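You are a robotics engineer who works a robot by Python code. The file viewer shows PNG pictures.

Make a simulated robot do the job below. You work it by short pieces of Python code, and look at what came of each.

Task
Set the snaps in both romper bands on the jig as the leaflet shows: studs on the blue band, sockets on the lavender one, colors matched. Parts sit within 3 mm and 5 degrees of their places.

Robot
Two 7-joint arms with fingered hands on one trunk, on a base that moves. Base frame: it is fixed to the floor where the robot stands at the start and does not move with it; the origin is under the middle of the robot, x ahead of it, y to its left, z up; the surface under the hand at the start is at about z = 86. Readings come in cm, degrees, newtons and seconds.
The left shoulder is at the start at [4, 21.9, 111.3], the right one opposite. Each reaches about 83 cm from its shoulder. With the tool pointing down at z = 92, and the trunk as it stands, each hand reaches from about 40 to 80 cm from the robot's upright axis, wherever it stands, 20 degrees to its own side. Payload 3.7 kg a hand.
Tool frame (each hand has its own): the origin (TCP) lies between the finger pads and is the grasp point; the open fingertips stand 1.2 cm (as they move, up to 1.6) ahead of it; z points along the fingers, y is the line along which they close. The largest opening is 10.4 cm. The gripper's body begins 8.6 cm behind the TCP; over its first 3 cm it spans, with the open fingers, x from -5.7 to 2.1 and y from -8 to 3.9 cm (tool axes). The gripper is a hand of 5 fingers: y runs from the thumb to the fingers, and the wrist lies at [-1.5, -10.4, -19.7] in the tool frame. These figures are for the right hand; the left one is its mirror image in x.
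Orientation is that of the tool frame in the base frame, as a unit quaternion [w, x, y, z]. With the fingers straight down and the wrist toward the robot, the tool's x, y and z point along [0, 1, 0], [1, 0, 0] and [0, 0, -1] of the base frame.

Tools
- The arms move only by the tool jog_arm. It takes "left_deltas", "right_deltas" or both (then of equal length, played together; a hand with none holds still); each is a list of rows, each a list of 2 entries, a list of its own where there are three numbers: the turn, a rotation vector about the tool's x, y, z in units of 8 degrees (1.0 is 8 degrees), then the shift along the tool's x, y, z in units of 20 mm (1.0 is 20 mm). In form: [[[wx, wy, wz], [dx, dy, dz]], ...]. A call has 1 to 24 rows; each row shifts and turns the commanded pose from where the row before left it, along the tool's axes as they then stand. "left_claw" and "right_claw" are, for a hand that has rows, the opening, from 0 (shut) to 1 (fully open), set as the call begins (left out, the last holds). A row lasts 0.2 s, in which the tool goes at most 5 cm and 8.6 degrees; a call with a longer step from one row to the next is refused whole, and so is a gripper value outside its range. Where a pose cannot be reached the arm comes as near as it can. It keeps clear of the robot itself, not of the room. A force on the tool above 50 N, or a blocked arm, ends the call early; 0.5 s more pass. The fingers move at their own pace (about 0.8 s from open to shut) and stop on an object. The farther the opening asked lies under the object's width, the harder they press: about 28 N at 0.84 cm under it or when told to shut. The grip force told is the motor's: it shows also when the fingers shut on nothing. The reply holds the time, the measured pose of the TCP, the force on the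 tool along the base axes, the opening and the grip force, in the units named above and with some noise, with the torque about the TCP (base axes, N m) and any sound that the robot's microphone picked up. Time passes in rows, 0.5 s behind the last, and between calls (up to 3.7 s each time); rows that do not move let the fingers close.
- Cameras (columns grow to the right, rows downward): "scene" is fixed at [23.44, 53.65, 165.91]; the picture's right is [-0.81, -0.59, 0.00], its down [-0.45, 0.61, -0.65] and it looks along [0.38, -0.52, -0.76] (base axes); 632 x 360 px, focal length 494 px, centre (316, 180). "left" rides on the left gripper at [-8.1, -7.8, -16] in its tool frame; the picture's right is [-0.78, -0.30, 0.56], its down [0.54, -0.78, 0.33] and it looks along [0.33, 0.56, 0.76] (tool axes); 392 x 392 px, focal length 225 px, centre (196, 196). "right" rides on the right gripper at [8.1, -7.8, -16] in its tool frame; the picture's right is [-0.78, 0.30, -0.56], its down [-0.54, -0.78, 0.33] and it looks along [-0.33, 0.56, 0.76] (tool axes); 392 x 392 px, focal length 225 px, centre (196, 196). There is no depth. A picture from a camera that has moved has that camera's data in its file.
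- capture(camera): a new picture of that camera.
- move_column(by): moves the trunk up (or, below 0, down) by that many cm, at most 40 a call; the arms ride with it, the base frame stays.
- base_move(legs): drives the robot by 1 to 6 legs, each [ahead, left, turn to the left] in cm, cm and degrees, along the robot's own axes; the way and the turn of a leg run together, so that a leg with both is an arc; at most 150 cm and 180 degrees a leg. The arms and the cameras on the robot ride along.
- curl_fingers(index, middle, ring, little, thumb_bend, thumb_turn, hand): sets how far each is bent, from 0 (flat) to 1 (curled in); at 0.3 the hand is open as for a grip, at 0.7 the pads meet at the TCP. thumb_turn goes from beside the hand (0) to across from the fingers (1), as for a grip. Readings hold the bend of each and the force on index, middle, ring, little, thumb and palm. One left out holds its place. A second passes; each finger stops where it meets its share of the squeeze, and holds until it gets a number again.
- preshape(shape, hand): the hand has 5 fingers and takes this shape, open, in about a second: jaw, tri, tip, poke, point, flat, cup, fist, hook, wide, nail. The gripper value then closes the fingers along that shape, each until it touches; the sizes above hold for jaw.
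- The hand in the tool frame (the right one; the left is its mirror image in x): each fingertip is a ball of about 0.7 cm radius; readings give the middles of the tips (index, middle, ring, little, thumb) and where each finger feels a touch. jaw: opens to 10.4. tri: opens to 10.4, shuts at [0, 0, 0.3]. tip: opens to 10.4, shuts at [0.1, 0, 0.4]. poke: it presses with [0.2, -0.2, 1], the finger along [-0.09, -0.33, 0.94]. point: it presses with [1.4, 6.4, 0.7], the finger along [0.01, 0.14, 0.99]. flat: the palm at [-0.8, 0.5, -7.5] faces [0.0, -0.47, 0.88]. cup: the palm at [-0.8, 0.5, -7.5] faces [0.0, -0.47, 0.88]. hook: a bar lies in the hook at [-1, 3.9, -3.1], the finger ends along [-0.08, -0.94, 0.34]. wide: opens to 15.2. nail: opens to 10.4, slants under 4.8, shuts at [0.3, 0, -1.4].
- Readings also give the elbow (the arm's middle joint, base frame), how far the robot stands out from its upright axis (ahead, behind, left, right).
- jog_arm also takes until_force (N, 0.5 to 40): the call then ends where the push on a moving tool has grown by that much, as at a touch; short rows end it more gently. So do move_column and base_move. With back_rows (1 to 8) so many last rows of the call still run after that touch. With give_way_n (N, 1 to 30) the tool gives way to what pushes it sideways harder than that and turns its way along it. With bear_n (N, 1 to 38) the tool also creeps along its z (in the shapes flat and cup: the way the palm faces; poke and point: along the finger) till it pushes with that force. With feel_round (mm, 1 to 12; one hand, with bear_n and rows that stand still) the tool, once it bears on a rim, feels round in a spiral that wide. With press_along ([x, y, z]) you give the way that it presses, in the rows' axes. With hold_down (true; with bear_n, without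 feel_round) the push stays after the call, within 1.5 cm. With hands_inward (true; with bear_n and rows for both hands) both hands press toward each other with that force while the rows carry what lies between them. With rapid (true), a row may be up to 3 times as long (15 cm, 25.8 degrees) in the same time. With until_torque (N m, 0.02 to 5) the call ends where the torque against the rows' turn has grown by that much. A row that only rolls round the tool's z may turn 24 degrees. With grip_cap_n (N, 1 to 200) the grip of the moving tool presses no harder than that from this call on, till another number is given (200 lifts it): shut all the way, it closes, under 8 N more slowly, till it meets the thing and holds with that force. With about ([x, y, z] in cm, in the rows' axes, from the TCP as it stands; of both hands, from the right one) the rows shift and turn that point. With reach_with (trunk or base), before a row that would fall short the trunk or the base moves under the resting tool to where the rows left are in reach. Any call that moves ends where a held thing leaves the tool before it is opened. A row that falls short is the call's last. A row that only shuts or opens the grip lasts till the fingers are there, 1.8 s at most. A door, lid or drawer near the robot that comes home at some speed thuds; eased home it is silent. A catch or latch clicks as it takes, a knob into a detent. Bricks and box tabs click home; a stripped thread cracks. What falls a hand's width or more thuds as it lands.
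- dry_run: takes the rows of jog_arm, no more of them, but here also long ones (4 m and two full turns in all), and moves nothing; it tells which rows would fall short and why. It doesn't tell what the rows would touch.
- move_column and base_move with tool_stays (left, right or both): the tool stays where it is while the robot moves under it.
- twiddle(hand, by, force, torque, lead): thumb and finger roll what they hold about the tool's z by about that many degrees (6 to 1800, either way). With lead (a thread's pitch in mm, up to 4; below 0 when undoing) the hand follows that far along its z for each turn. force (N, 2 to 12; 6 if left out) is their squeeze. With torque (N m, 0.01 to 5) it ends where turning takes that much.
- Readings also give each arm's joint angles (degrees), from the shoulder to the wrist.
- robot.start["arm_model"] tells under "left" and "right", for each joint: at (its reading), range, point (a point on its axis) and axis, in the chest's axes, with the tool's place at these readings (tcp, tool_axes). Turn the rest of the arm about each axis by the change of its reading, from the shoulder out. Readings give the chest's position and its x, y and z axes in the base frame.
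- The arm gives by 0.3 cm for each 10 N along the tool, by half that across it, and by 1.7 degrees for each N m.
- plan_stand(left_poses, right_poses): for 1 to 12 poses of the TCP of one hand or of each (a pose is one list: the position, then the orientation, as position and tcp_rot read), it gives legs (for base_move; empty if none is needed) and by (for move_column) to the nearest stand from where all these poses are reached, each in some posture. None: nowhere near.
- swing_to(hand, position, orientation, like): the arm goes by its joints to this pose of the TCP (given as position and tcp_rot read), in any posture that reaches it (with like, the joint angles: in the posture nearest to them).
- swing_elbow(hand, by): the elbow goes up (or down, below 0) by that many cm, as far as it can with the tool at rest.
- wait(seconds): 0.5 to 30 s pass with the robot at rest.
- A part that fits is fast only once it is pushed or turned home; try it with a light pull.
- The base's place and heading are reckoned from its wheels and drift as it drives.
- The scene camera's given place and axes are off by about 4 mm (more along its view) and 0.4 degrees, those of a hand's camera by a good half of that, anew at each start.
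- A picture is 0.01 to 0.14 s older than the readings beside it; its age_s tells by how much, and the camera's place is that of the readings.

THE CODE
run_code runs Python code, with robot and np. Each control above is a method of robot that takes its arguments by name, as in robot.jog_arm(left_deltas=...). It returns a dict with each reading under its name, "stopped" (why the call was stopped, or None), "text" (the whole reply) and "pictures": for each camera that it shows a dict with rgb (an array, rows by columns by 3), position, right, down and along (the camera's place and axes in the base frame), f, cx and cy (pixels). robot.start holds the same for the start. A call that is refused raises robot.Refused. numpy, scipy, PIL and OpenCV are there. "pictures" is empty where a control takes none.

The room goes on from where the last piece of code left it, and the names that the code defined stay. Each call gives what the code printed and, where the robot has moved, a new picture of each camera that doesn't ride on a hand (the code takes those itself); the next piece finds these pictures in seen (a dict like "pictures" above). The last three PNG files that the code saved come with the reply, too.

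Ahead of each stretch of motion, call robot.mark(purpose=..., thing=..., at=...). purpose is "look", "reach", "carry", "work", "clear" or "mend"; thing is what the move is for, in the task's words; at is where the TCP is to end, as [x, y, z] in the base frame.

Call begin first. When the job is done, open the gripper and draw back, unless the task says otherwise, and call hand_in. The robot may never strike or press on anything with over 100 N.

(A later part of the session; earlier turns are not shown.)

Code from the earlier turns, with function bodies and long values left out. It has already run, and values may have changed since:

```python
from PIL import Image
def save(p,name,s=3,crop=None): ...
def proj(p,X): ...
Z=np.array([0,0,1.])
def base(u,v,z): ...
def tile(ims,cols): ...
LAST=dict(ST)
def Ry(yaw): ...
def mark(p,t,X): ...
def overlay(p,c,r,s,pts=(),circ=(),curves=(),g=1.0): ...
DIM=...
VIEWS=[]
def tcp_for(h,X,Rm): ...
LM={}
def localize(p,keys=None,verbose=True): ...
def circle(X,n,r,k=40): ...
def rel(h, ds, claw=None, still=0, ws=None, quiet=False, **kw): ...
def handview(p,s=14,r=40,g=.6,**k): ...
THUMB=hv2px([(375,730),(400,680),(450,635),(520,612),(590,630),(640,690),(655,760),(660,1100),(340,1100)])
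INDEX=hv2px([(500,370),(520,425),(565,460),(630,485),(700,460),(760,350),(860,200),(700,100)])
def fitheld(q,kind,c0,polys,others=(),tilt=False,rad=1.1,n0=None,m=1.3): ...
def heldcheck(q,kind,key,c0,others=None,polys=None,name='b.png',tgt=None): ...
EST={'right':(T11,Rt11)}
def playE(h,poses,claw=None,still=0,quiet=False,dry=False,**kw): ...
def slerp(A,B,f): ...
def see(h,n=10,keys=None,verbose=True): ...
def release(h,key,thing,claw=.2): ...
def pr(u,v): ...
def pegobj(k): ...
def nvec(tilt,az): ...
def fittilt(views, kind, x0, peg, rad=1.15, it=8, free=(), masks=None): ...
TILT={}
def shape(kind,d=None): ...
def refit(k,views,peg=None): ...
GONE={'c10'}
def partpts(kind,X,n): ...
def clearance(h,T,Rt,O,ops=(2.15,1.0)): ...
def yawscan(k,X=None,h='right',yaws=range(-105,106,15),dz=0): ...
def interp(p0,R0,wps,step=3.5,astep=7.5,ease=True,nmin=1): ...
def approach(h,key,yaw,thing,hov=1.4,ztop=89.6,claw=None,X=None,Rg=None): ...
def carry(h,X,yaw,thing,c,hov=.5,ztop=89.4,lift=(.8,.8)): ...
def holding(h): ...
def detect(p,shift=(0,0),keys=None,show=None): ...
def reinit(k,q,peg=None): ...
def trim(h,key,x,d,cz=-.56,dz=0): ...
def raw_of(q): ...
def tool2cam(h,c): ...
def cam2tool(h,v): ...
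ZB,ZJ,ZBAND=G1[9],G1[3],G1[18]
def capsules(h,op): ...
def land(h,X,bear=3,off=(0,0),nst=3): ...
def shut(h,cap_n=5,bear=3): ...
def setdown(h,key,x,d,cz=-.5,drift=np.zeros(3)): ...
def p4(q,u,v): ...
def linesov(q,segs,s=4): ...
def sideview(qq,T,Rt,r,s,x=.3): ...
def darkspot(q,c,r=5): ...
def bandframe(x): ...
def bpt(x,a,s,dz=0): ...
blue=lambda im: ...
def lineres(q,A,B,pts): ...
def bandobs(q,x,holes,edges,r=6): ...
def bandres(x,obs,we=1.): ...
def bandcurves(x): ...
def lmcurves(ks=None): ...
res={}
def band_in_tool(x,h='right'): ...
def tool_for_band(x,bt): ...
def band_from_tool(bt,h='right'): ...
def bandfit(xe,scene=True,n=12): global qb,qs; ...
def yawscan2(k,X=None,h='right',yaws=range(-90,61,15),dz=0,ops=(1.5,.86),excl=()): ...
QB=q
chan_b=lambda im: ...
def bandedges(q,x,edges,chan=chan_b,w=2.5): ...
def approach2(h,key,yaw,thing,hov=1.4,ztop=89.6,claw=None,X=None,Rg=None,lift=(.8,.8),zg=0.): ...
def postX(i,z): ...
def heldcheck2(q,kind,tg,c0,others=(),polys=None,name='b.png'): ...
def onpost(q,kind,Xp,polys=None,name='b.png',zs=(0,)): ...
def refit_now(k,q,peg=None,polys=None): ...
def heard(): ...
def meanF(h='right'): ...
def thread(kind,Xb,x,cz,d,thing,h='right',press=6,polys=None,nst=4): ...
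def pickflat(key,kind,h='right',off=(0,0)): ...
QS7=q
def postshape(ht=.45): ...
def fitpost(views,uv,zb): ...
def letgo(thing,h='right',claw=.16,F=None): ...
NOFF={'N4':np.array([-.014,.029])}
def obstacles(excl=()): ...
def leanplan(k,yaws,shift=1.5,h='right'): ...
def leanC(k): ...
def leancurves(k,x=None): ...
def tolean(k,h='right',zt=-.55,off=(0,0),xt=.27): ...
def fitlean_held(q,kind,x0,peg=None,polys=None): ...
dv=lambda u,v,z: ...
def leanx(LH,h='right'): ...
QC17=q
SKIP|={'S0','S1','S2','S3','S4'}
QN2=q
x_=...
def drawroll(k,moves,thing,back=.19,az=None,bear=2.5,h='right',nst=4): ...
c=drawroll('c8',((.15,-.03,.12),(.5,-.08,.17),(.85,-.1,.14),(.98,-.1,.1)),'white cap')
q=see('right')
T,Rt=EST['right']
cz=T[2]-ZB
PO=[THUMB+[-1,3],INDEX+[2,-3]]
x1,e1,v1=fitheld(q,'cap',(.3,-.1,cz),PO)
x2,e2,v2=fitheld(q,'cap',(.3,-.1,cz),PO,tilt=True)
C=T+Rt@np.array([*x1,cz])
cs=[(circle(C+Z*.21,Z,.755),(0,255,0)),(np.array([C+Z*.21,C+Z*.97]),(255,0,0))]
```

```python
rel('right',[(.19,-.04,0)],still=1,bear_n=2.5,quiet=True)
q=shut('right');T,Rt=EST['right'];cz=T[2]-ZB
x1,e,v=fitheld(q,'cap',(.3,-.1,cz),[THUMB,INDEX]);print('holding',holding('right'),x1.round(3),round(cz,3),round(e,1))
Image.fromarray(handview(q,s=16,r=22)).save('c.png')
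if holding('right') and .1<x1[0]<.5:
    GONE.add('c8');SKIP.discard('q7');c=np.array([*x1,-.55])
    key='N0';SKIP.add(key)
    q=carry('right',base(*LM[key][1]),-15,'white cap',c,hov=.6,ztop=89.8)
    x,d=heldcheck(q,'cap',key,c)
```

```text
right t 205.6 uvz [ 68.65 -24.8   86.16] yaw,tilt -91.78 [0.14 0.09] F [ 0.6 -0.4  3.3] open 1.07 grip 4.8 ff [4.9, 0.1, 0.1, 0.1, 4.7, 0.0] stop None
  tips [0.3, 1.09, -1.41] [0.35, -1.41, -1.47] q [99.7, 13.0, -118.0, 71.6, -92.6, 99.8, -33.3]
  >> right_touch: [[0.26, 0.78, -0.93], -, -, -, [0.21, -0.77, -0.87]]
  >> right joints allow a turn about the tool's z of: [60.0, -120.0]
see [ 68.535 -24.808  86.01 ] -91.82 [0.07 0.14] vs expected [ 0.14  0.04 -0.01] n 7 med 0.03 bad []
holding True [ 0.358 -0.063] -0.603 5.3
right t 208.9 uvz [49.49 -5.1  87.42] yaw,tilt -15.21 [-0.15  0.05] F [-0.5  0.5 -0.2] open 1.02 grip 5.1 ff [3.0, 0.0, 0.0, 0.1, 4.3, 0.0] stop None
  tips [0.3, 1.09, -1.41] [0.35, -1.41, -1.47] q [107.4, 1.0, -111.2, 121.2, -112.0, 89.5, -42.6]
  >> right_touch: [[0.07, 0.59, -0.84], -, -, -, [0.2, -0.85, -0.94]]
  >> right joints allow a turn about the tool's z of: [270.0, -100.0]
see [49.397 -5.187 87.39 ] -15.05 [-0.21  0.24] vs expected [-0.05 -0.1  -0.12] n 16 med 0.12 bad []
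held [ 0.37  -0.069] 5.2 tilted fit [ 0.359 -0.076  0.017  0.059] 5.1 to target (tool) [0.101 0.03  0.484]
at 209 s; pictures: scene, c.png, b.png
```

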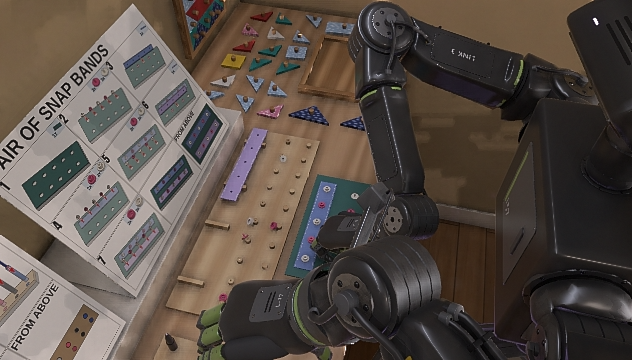

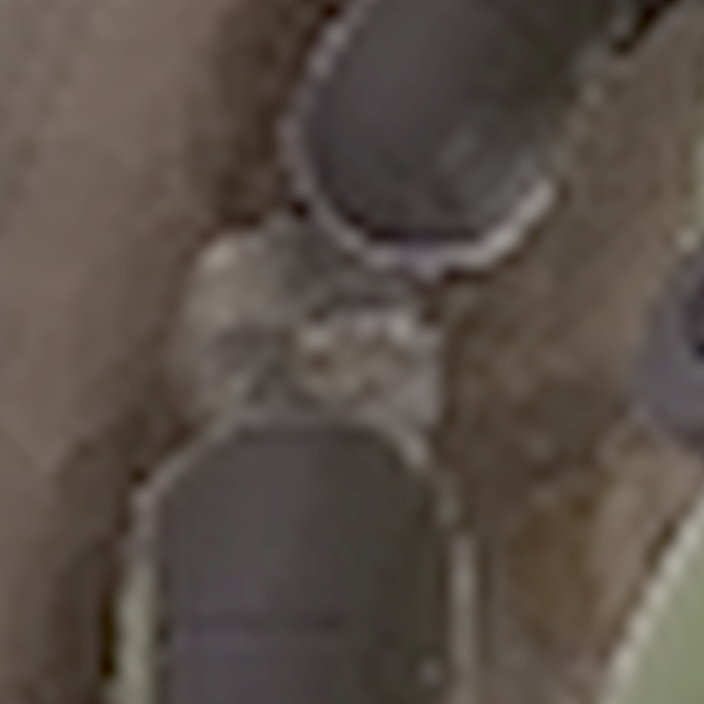

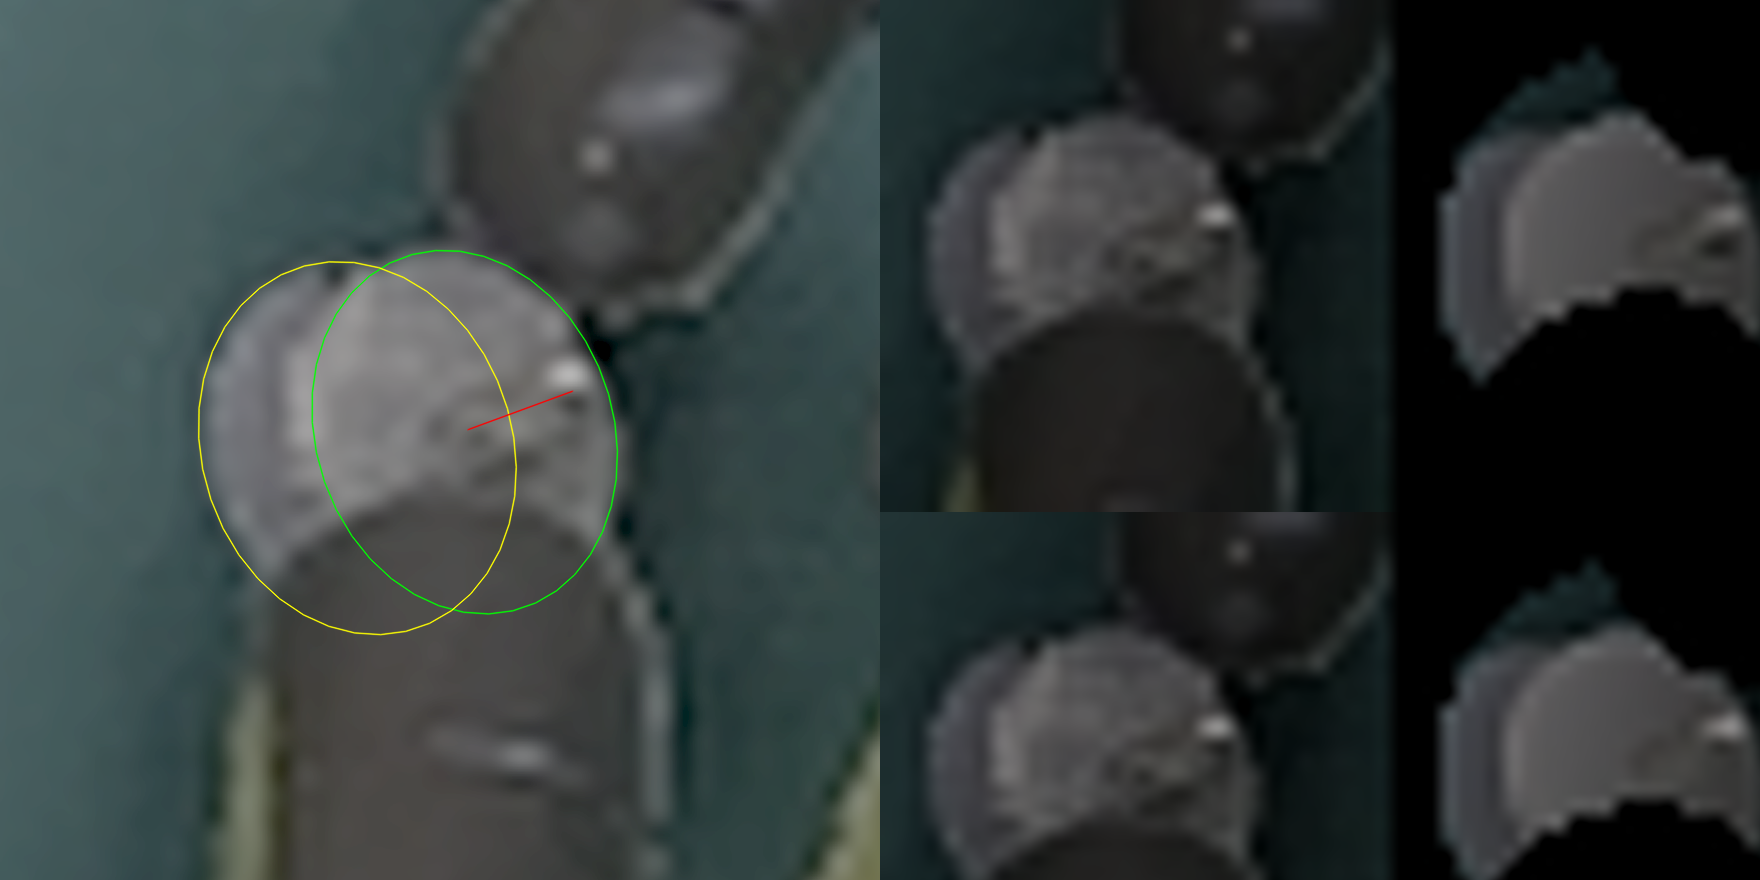

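```python
def setdown2(key,x,d,cz,thing,h='right',tol=.04):
    rel(h,[(d[0],d[1],(d[2]-.07)*.55),(0,0,(d[2]-.07)*.45)],still=2)
    q=see(h);T,Rt=EST[h];print('jig top in tool',T[2]-ZJ)
    x,d=heldcheck(q,'cap',key,(*x,cz),name='a.png')
    if np.hypot(d[0],d[1])<tol and d[2]<.11: release(h,key,thing,claw=.17);return x,None
    return x,d
x,d=setdown2(key,x,np.array([.075,0.0,d[2]]),-.55,'white cap')
```

```text
right t 209.8 uvz [49.48 -5.   87.08] yaw,tilt -15.21 [-0.2   0.15] F [-0.6 -0.8  0. ] open 1.02 grip 4.4 ff [3.0, 0.0, 0.0, 0.0, 4.3, 0.0] stop None
  tips [0.3, 1.09, -1.41] [0.35, -1.41, -1.47] q [107.0, 0.7, -111.6, 120.8, -112.4, 89.3, -42.3]
  >> right_touch: [[0.1, 0.6, -0.86], -, -, -, [0.19, -0.81, -0.85]]
  >> right joints allow a turn about the tool's z of: [270.0, -100.0]
see [49.463 -5.082 87.064] -15.21 [-0.24  0.27] vs expected [ 0.07  0.11 -0.33] n 16 med 0.1 bad []
jig top in tool -0.3929510461105252
held [ 0.372 -0.068] 4.9 tilted fit [ 0.36  -0.078  0.022  0.033] 4.8 to target (tool) [-0.02  -0.01   0.159]
at 210 s; pictures: scene, a.png
```

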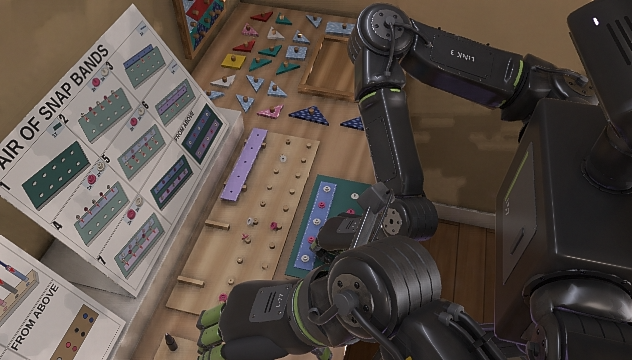

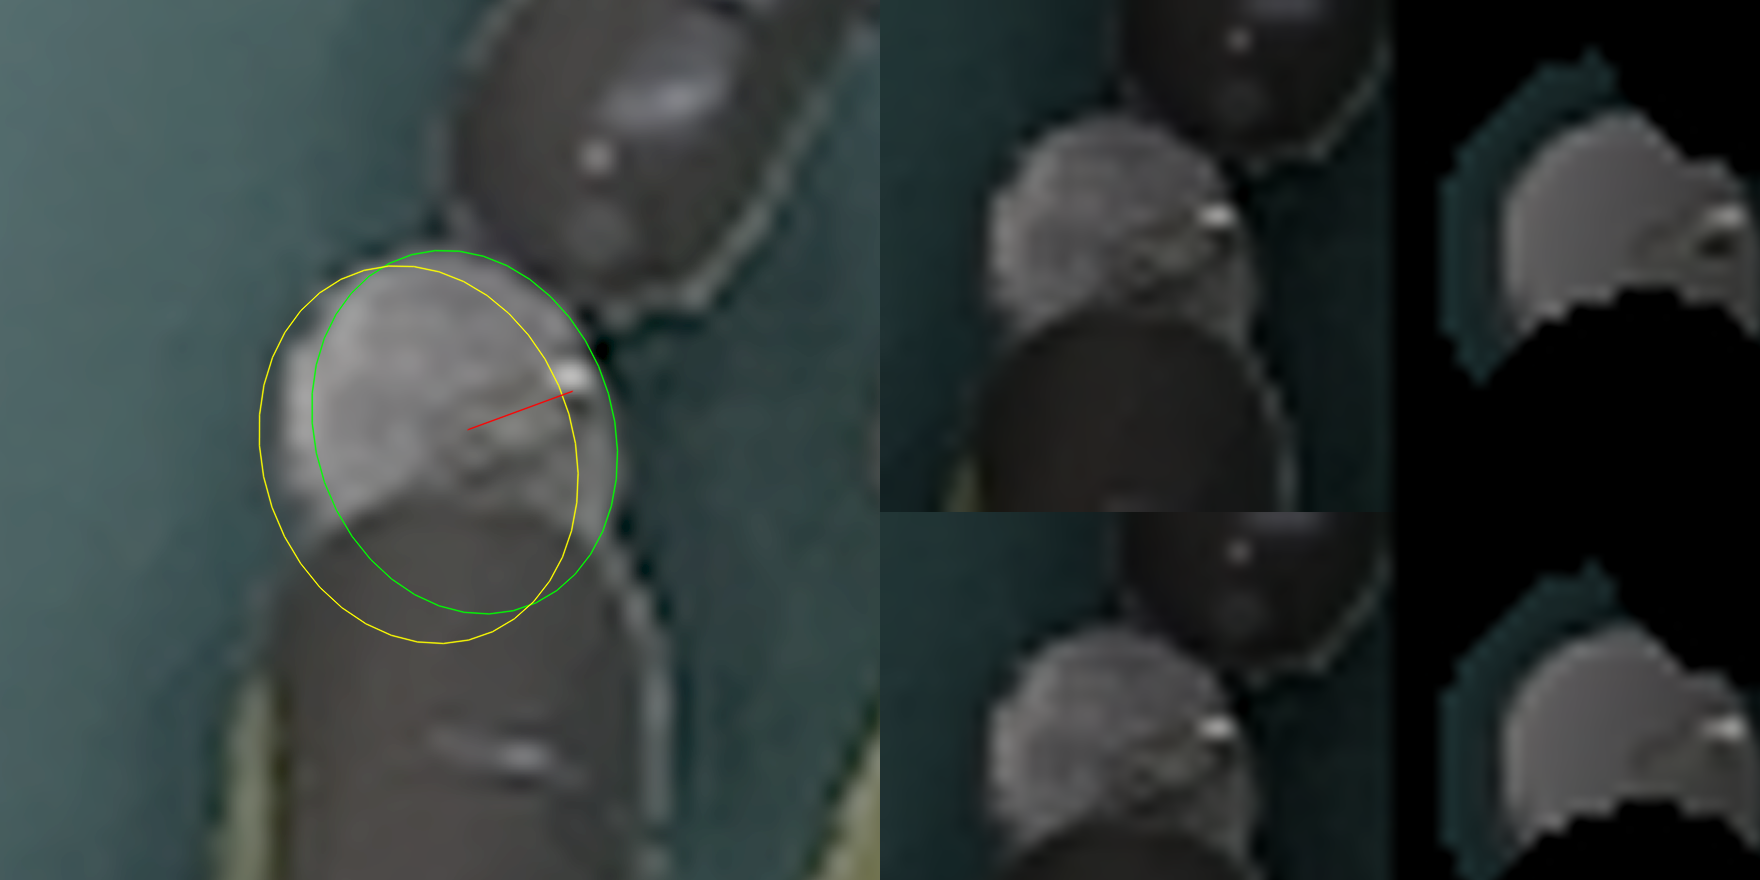

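```python
rel('right',[(-.01,-.015,.11)],still=1)
q=see('right');x,d=heldcheck(q,'cap',key,(*x,-.55),name='a.png')
if np.hypot(d[0],d[1])<.045: q=release('right',key,'white cap',claw=.17)
```

```text
right t 210.3 uvz [49.55 -5.08 86.96] yaw,tilt -15.21 [-0.2   0.15] F [0.2 0.6 0.4] open 1.02 grip 4.6 ff [3.4, 0.0, 0.0, 0.0, 4.3, 0.0] stop None
  tips [0.3, 1.09, -1.41] [0.35, -1.41, -1.47] q [106.9, 0.7, -111.7, 120.9, -112.6, 89.3, -42.3]
  >> right_touch: [[0.19, 0.79, -0.8], -, -, -, [0.18, -0.78, -0.95]]
  >> right joints allow a turn about the tool's z of: [270.0, -100.0]
see [49.496 -5.087 86.983] -15.27 [-0.25  0.2 ] vs expected [ 0.03 -0.01 -0.08] n 15 med 0.13 bad []
held [ 0.372 -0.068] 4.6 tilted fit [ 0.36  -0.072  0.028  0.049] 4.5 to target (tool) [-0.024 -0.044  0.077]
at 210 s; pictures: scene, a.png
```

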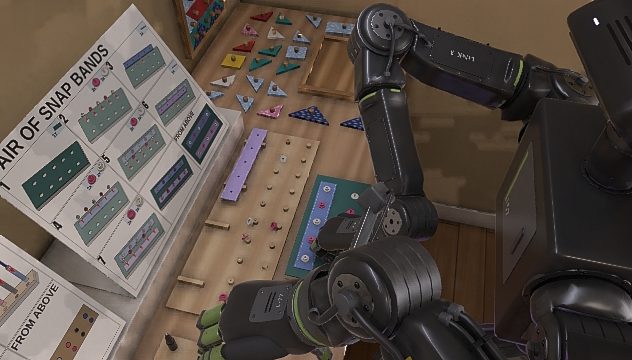

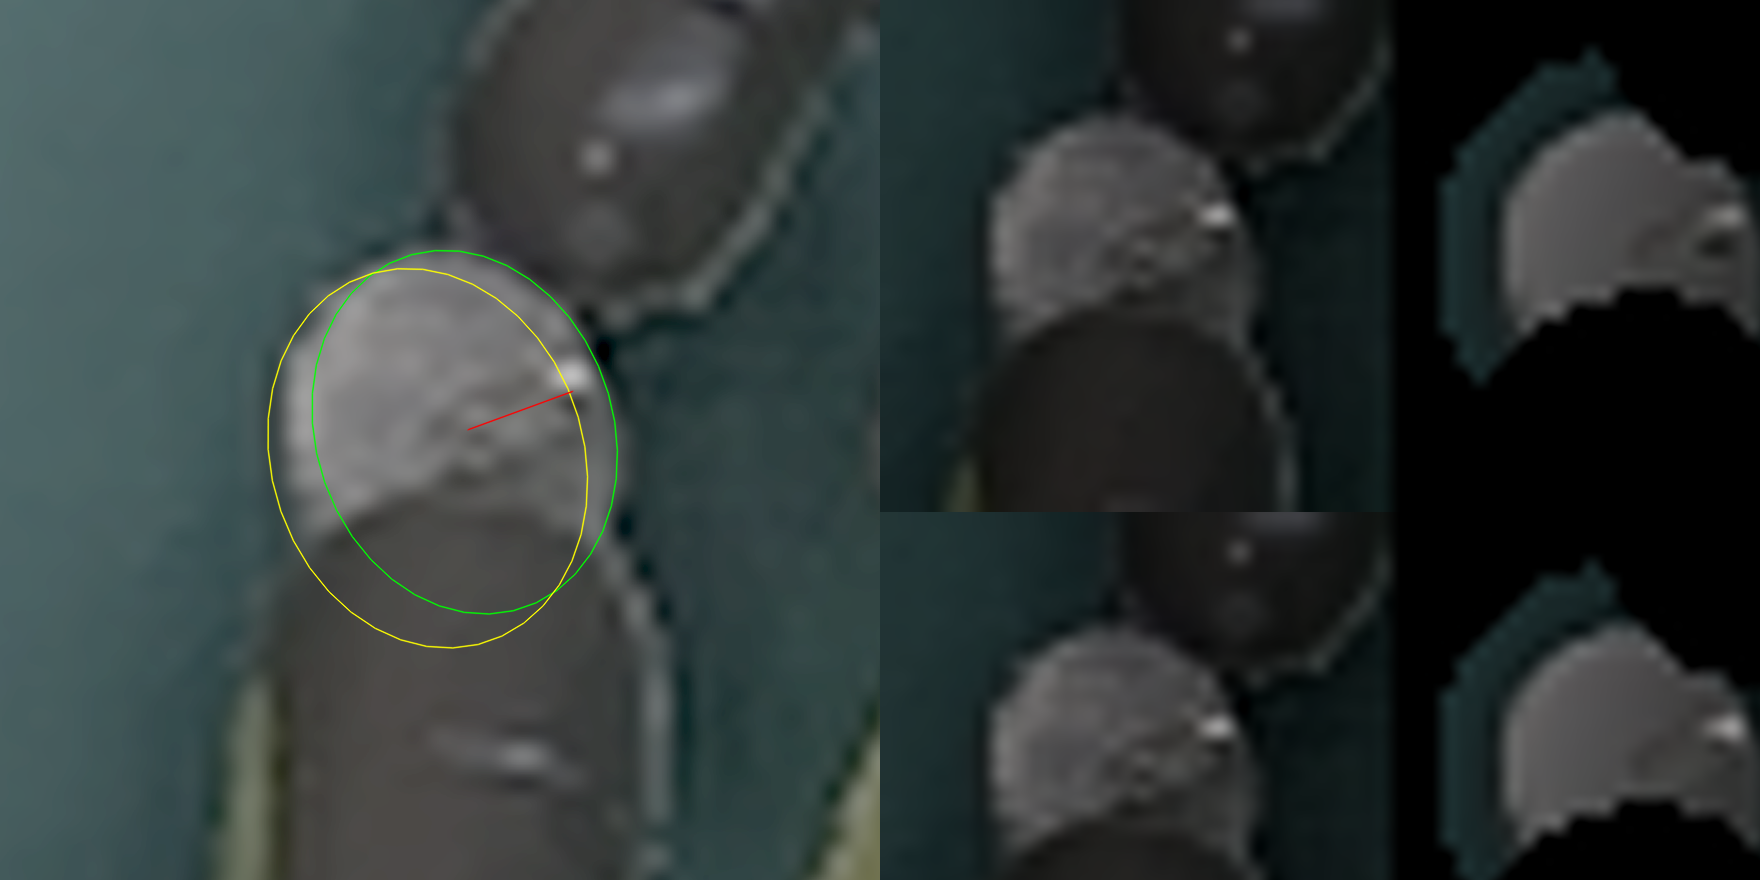

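```python
rel('right',[(-.02,-.03,0)],quiet=True)
q=release('right',key,'white cap',claw=.17)
leanplan('c4',(46,50,53,56))
```

```text
right t 211.8 uvz [49.41 -5.22 87.  ] yaw,tilt -15.21 [-0.2   0.15] F [-0.3  0.   2.7] open 1.8 grip 0.1 ff [1.6, 0.0, 0.0, 0.0, 0.4, 0.1] stop None
  tips [0.3, 1.48, -1.37] [0.3, -1.7, -1.48] q [106.9, 0.7, -111.8, 121.1, -112.7, 89.4, -42.0]
  >> right_touch: [[0.52, 1.92, -0.74], -, -, -, [0.29, -1.69, -0.72]]
  >> right joints allow a turn about the tool's z of: [270.0, -100.0]
see [49.372 -5.133 86.916] -15.27 [-0.21  0.21] vs expected [-0.12 -0.05 -0.07] n 17 med 0.12 bad ['k1', 'k11']
N0 seated fit uv offset [-0.001  0.03 ] 5.4
c4 pinch [67.61 -6.9  87.1 ] peg dist 0.74 flat [68.17 -7.43 86.61] ideal -127.4
  yaw 46 0.17 q3 0.41 q4 every row is in reach
  yaw 50 0.21 q3 0.22 q4 every row is in reach
  yaw 53 0.23 q3 0.08 q4 every row is in reach
  yaw 56 0.26 q3 -0.03 q4 every row is in reach
at 212 s; pictures: scene, b.png
```

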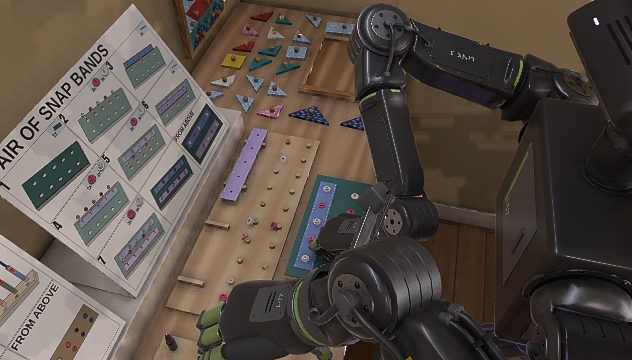

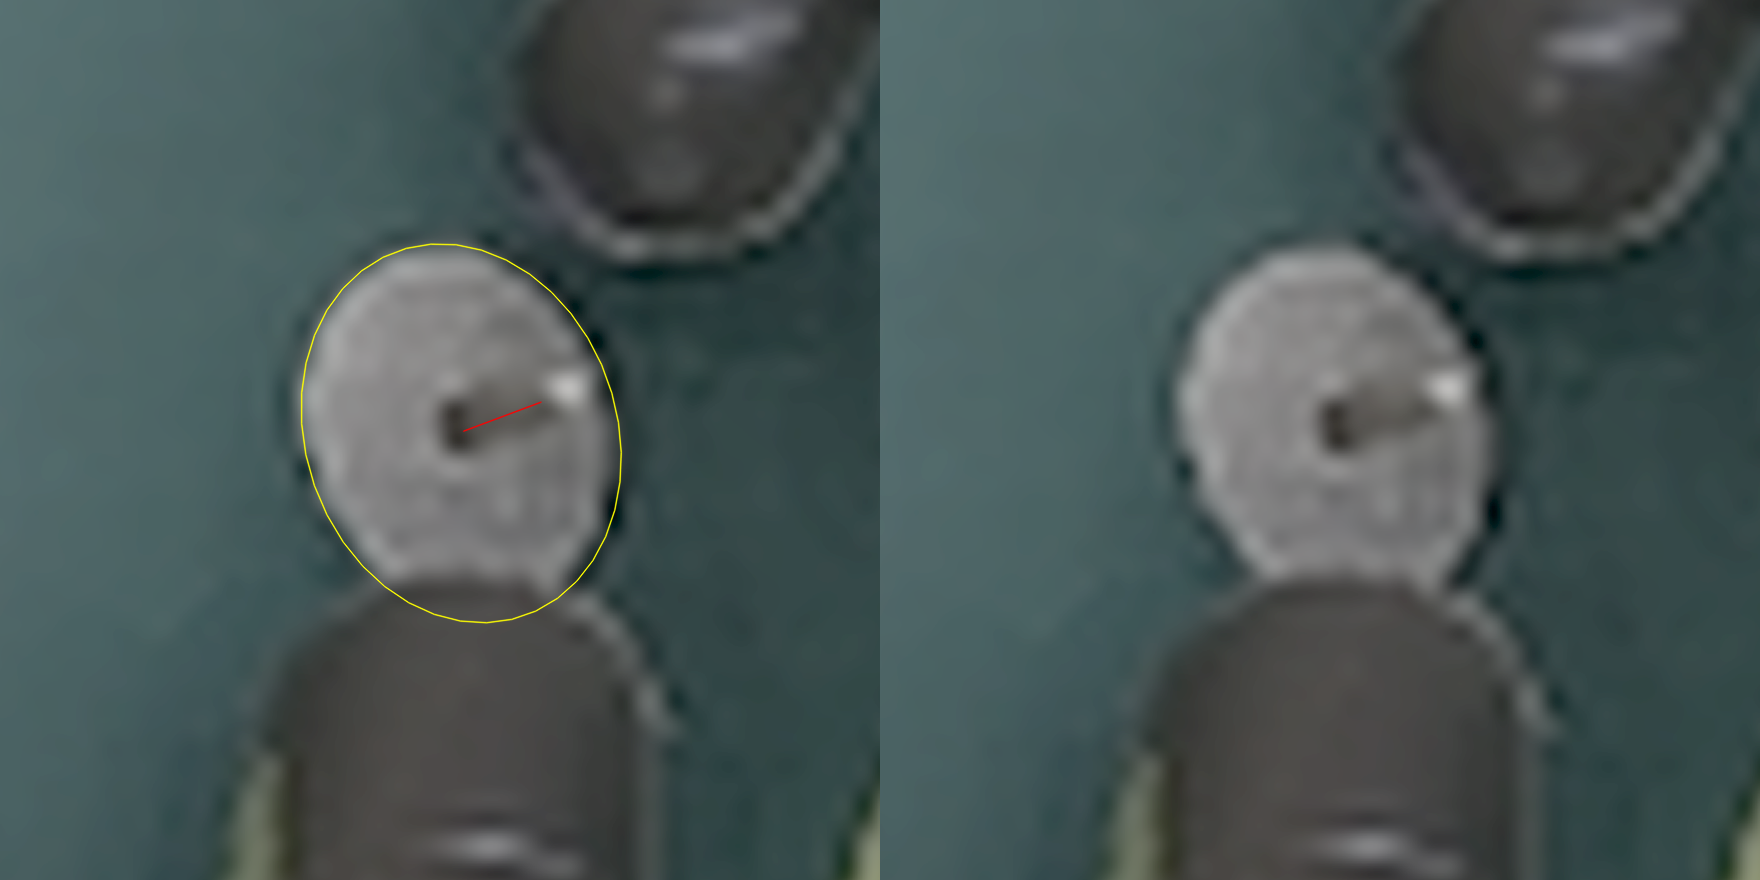

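```python
NOFF['N0']=np.array([-.001,.03]);QN0=q
v173=[localize(v,verbose=False) for v in VIEWS if v.get('t')==173.0][0]
ims=[]
for nm,vs in(('old',[res[37][0],res[41][0],QB]),('S7+173',[QS7,v173]),('173+C17',[v173,QC17]),('C17+now',[QC17,QN2,QN0]),('all recent',[QS7,v173,QC17,QN2,QN0])):
    x_,e,v=fittilt(vs,'cap',TILT['c4'][1],'q3');print(nm,x_.round(2),round(e,1),len(v))
save(tile(v,3),'a.png',1.5);TILT['c4'][1]=x_
leanplan('c4',(46,50,53,56,59))
```

```text
old [ 67.63  -6.83   0.47  53.65 -42.84] 7.1 1
S7+173 [ 67.62  -6.77   0.47  57.15 -43.84] 7.2 2
173+C17 [ 67.53  -6.86   0.5   53.28 -37.03] 7.1 2
C17+now [ 67.53  -6.84   0.55  52.19 -38.28] 7.2 3
all recent [ 67.55  -6.84   0.52  54.53 -40.94] 7.3 5
c4 pinch [67.61 -6.9  87.09] peg dist 0.74 flat [68.11 -7.5  86.61] ideal -130.9
  yaw 46 0.16 q3 0.4 q4 every row is in reach
  yaw 50 0.2 q3 0.21 q4 every row is in reach
  yaw 53 0.23 q3 0.07 q4 every row is in reach
  yaw 56 0.26 q3 -0.04 q4 every row is in reach
  yaw 59 0.29 q3 -0.13 q4 right hand would fall short: row 13, 14 (row 13: joint 7 at its end (1 is at the shoulder); short by 0.4 cm an
at 212 s; pictures: scene, a.png
```

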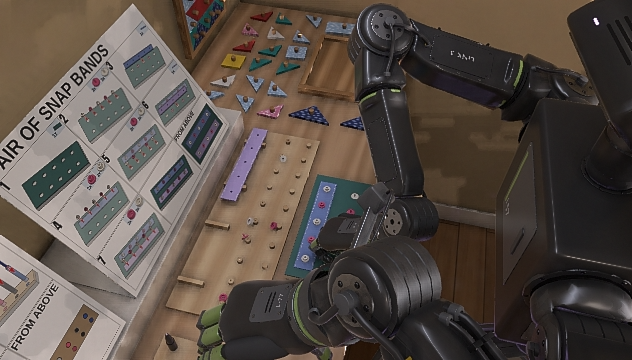

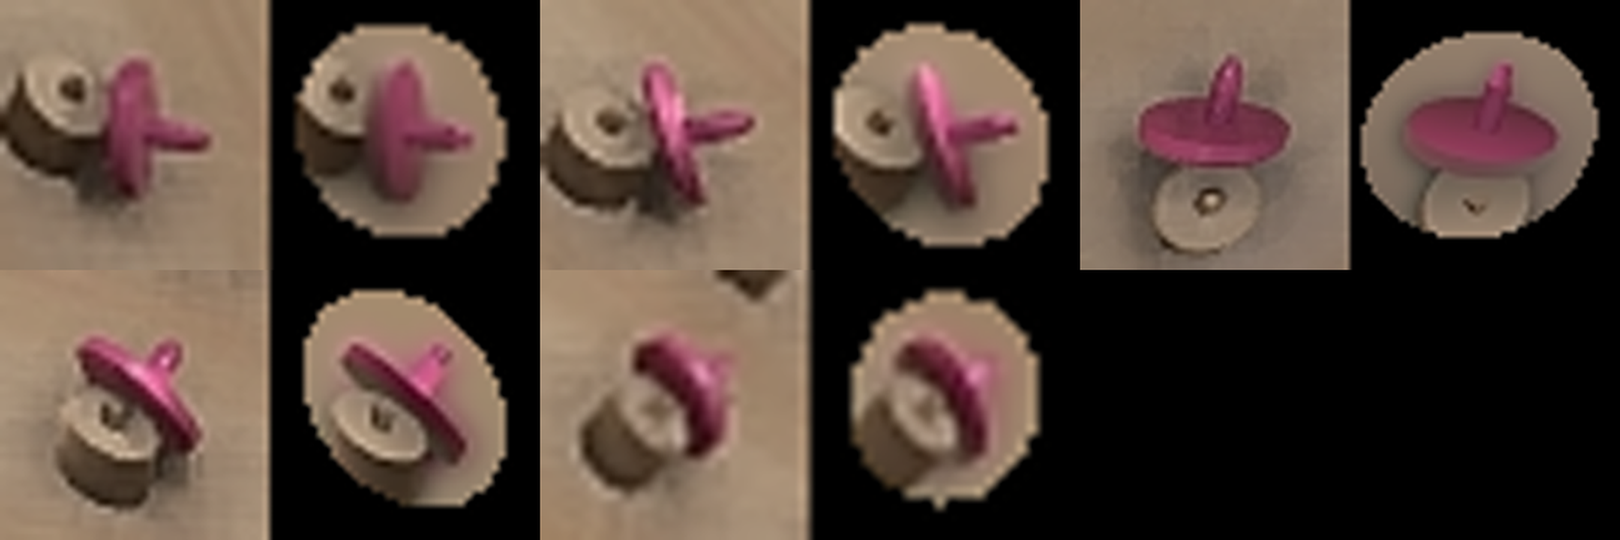

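```python
vs=[QS7,v173,QC17,QN2,QN0];best=None
for x0 in([67.6,-6.9,.55,55,-32],[67.6,-6.95,.6,50,-30],[67.55,-6.9,.55,58,-36],[67.62,-6.88,.5,52,-38]):
    x_,e,v=fittilt(vs,'cap',np.array(x0),'q3',it=12);print(x_.round(2),round(e,2))
    if best is None or e<best[1]:best=(x_,e,v)
TILT['c4'][1]=best[0]
save(tile([overlay(q_,proj(q_,leanC('c4')),16,14,curves=leancurves('c4'),g=.7) for q_ in vs],3),'a.png',1)
```

```text
[ 67.57  -6.87   0.61  61.7  -37.21] 6.98
[ 67.58  -6.87   0.6   60.45 -37.58] 6.93
[ 67.57  -6.87   0.62  61.8  -37.37] 7.04
[ 67.57  -6.84   0.52  53.79 -42.12] 7.25
at 212 s; pictures: a.png
```

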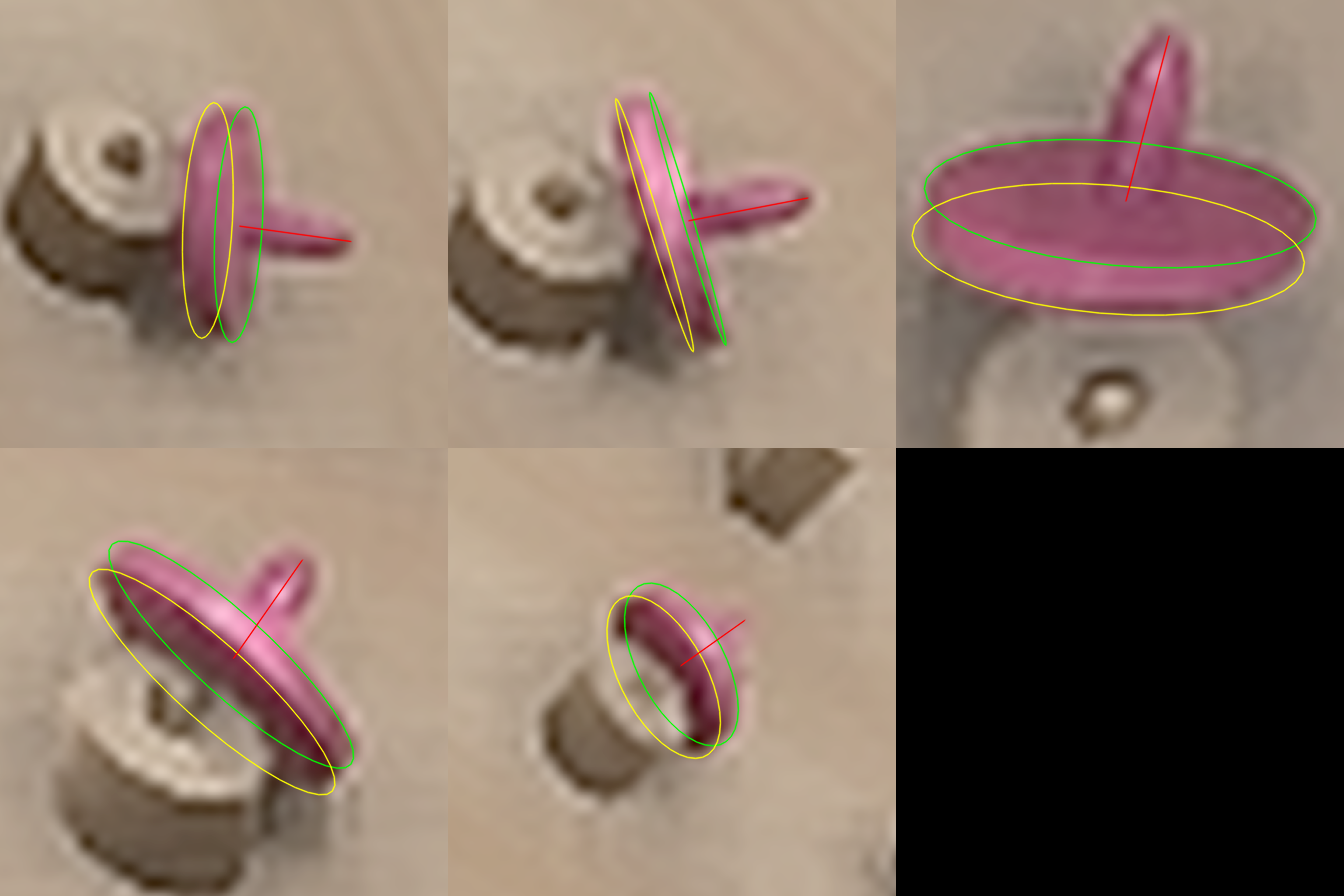

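```python
O=obstacles(('c4',))
print([(y,np.round(clearance('right',tcp_for('right',base(68.4,-7.5,ZB),Ry(y)),Ry(y),O,(1.7,.95))[0],2)) for y in(30,35,40,45,52)])
k='c4';Xp=leanC(k)-Z*.1;print(clearance('right',tcp_for('right',Xp,Ry(52)),Ry(52),O,(1.7,.95)))
q=approach2('right',k,52,'pink cap',hov=1.35,ztop=89.8,claw=.162,X=Xp)
x_,v=fitlean_held(q,'cap',TILT[k][1],'q3',[THUMB+[-2,4],INDEX+[2,-4]])
save(overlay(q,(197,232),35,14,curves=leancurves(k),g=.6),'b.png',1)
```

```text
[(30, np.float64(0.31)), (35, np.float64(0.41)), (40, np.float64(0.51)), (45, np.float64(0.28)), (52, np.float64(-0.03))]
(np.float64(0.285467058800549), 'q3')
right t 214.9 uvz [68.12 -6.84 88.06] yaw,tilt 52.43 [ 0.29 -0.43] F [ 0.3 -0.4 -0.9] open 1.84 grip 0.1 ff [0.0, 0.0, 0.0, 0.0, 0.1, 0.1] stop None
  tips [0.28, 1.57, -1.39] [0.3, -1.7, -1.48] q [102.3, 20.9, -114.6, 87.5, -87.5, 34.7, -164.0]
  >> right joints allow a turn about the tool's z of: [150.0, 0.0]
see [68.118 -6.738 87.979] 52.42 [ 0.22 -0.34] vs expected [ 0.17  0.24 -0.04] n 12 med 0.08 bad []
part in tool [ 0.26 -0.43  0.81]
lean fit [ 67.53  -6.82   0.66  61.8  -38.09] 6.0
at 215 s; pictures: scene, a.png, b.png
```

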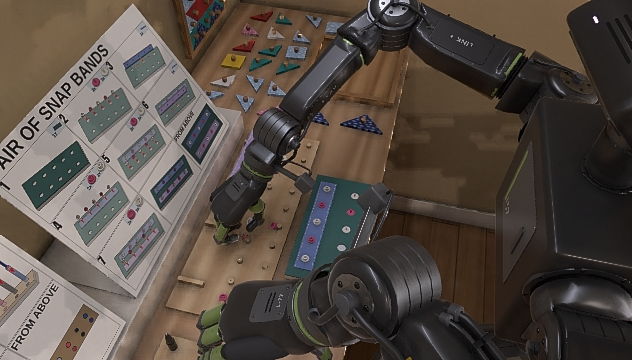

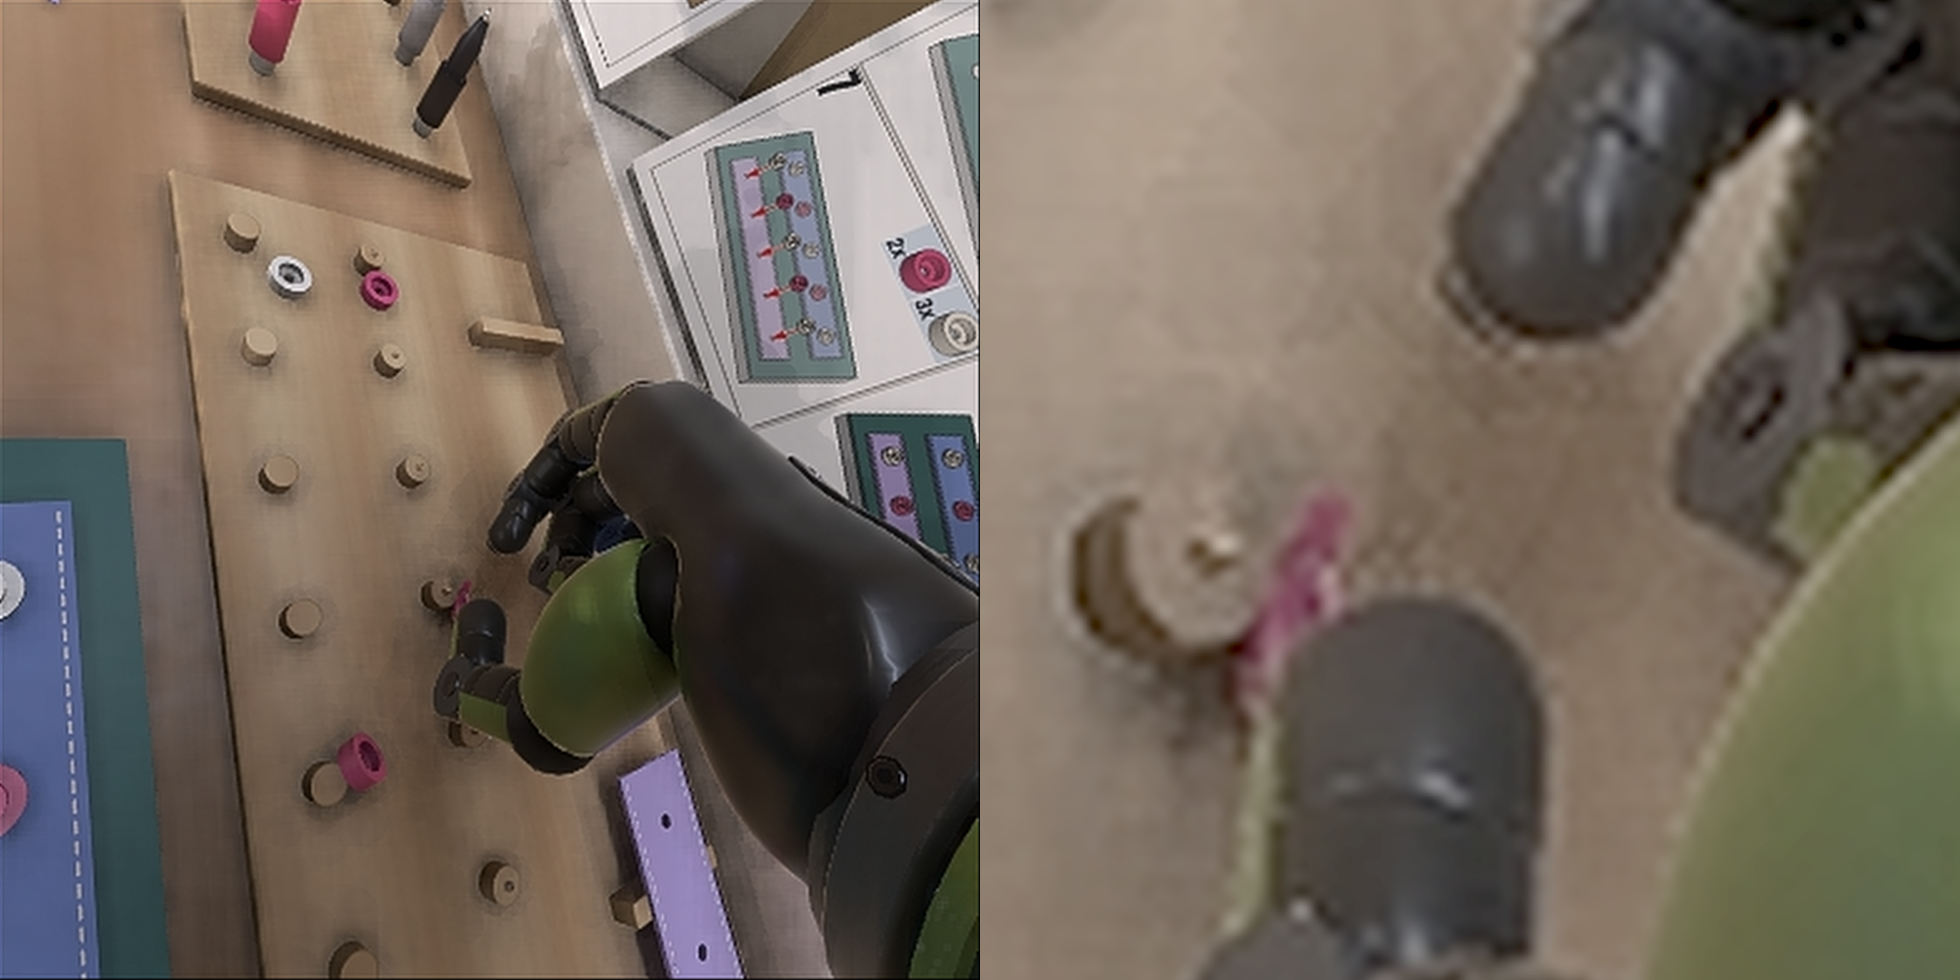

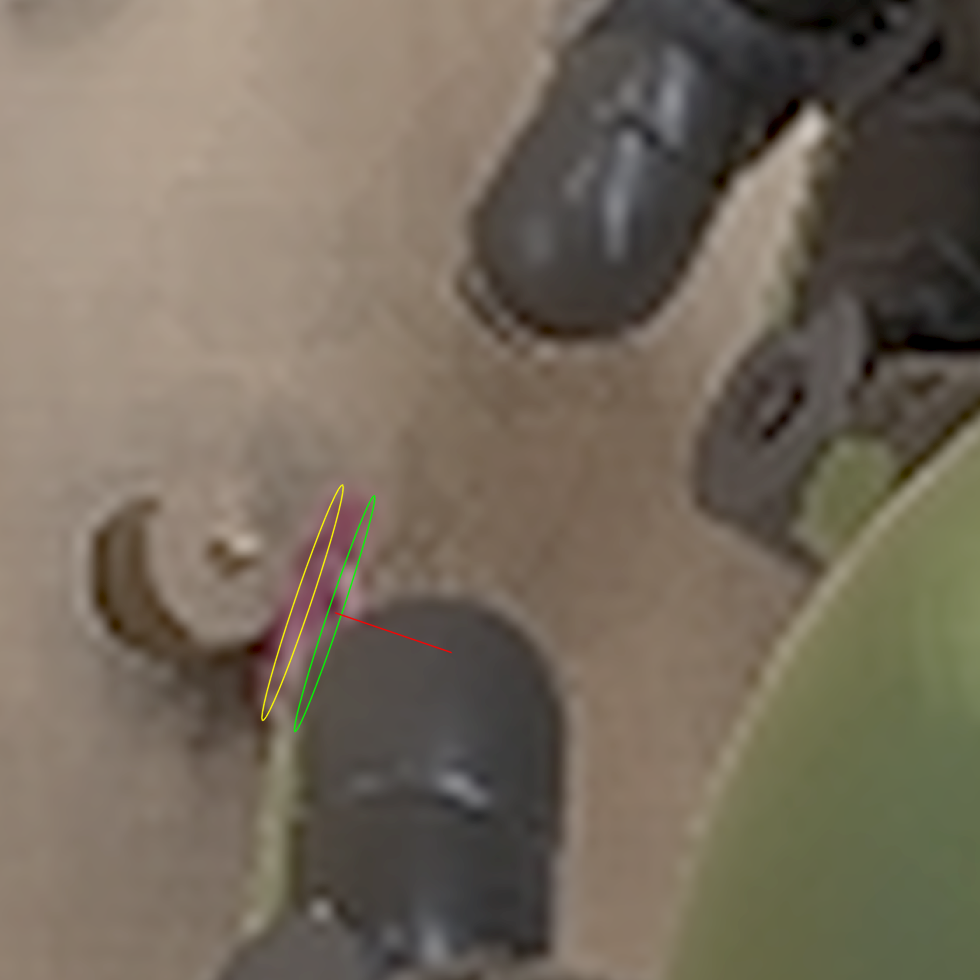

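```python
QC4=q
TILT['c4'][1]=(TILT['c4'][1]*2+x_)/3
Xp=leanC('c4')-Z*.1;T,Rt=EST['right'];d=Rt.T@(Xp-T)-np.array([.27,-.12,-.57]);print(d)
rel('right',[(d[0]*.6,d[1]*.45,.25),(d[0]*.4,d[1]*.3,.3)],still=1)
q=see('right');T,Rt=EST['right'];print((Rt.T@(Xp-T)).round(2))
q,c=tolean('c4',zt=-.57)
```

```text
[ 0.01406645 -0.30959093  1.36286018]
right t 215.6 uvz [67.93 -7.04 87.66] yaw,tilt 52.31 [ 0.28 -0.43] F [-0.2 -0.5  0. ] open 1.84 grip 0.0 ff [0.0, 0.1, 0.1, 0.0, 0.0, 0.1] stop None
  tips [0.28, 1.57, -1.39] [0.3, -1.7, -1.48] q [101.9, 21.2, -115.0, 87.9, -88.4, 34.1, -163.4]
  >> right joints allow a turn about the tool's z of: [150.0, 0.0]
see [68.014 -6.975 87.467] 52.33 [ 0.29 -0.33] vs expected [-0.1  -0.24 -0.51] n 13 med 0.11 bad ['p3', 'k1', 'k11']
[ 0.34 -0.18  0.28]
right t 216.5 uvz [67.84 -7.12 86.63] yaw,tilt 52.43 [ 0.38 -0.48] F [-0.9 -0.6  0.4] open 1.84 grip 0.1 ff [0.0, 0.0, 0.0, 0.0, 0.1, 0.0] stop None
  tips [0.28, 1.57, -1.39] [0.3, -1.7, -1.48] q [101.2, 21.1, -115.6, 88.1, -89.7, 33.3, -162.6]
  >> right joints allow a turn about the tool's z of: [0.0, 0.0]
see [67.868 -7.02  86.587] 52.42 [ 0.27 -0.38] vs expected [-0.06 -0.04 -0.03] n 11 med 0.11 bad ['p3', 'k1']
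part in tool [ 0.25 -0.06 -0.6 ]
at 217 s; pictures: scene, b.png
```

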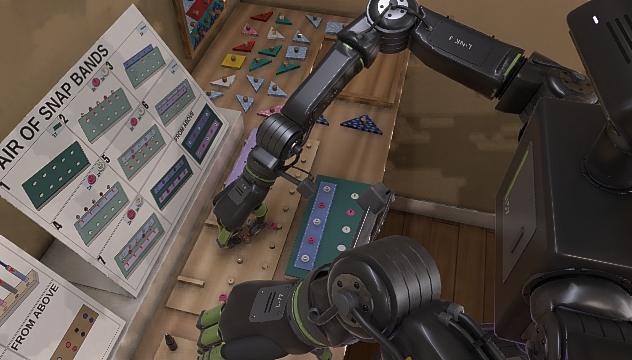

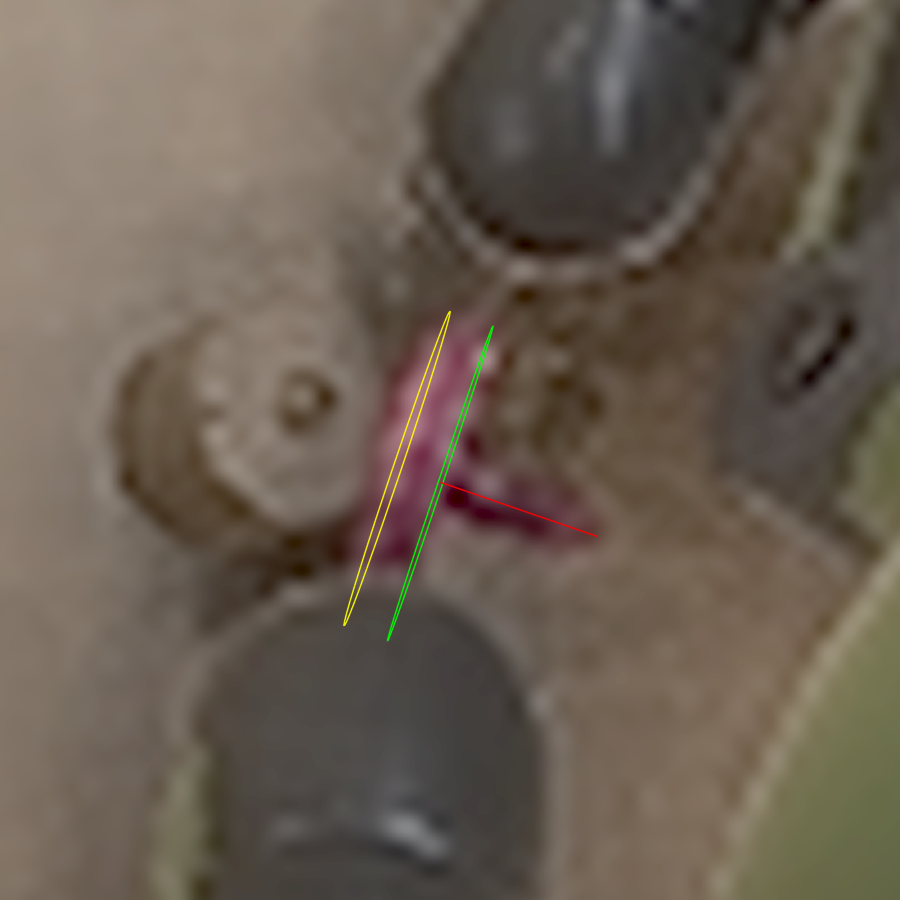

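```python
rel('right',[],still=4,claw=0,grip_cap_n=3.5)
q=see('right')
x_,v=fitlean_held(q,'cap',TILT['c4'][1],'q3')
save(tile([overlay(q,(197,232),25,18,curves=leancurves('c4'),g=.6),overlay(q,(197,232),25,18,curves=leancurves('c4',x_),g=.6)],2),'c.png',1)
```

```text
right t 217.9 uvz [67.86 -7.11 86.68] yaw,tilt 52.31 [ 0.28 -0.43] F [-0.6  0.1  1.2] open 1.0 grip 3.9 ff [3.1, 0.0, 0.0, 0.0, 2.7, 0.1] stop None
  tips [0.28, 1.1, -1.4] [0.23, -1.34, -1.48] q [101.2, 21.1, -115.6, 88.1, -89.6, 33.3, -162.6]
  >> right_touch: [[0.01, 0.61, -0.84], -, -, -, [0.04, -0.84, -0.79]]
  >> right joints allow a turn about the tool's z of: [0.0, 0.0]
see [67.884 -7.02  86.636] 52.38 [ 0.26 -0.33] vs expected [0.02 0.   0.05] n 11 med 0.14 bad ['p3', 'k1']
lean fit [ 67.64  -6.89   0.51  55.8  -31.71] 6.8
at 218 s; pictures: scene, c.png
```

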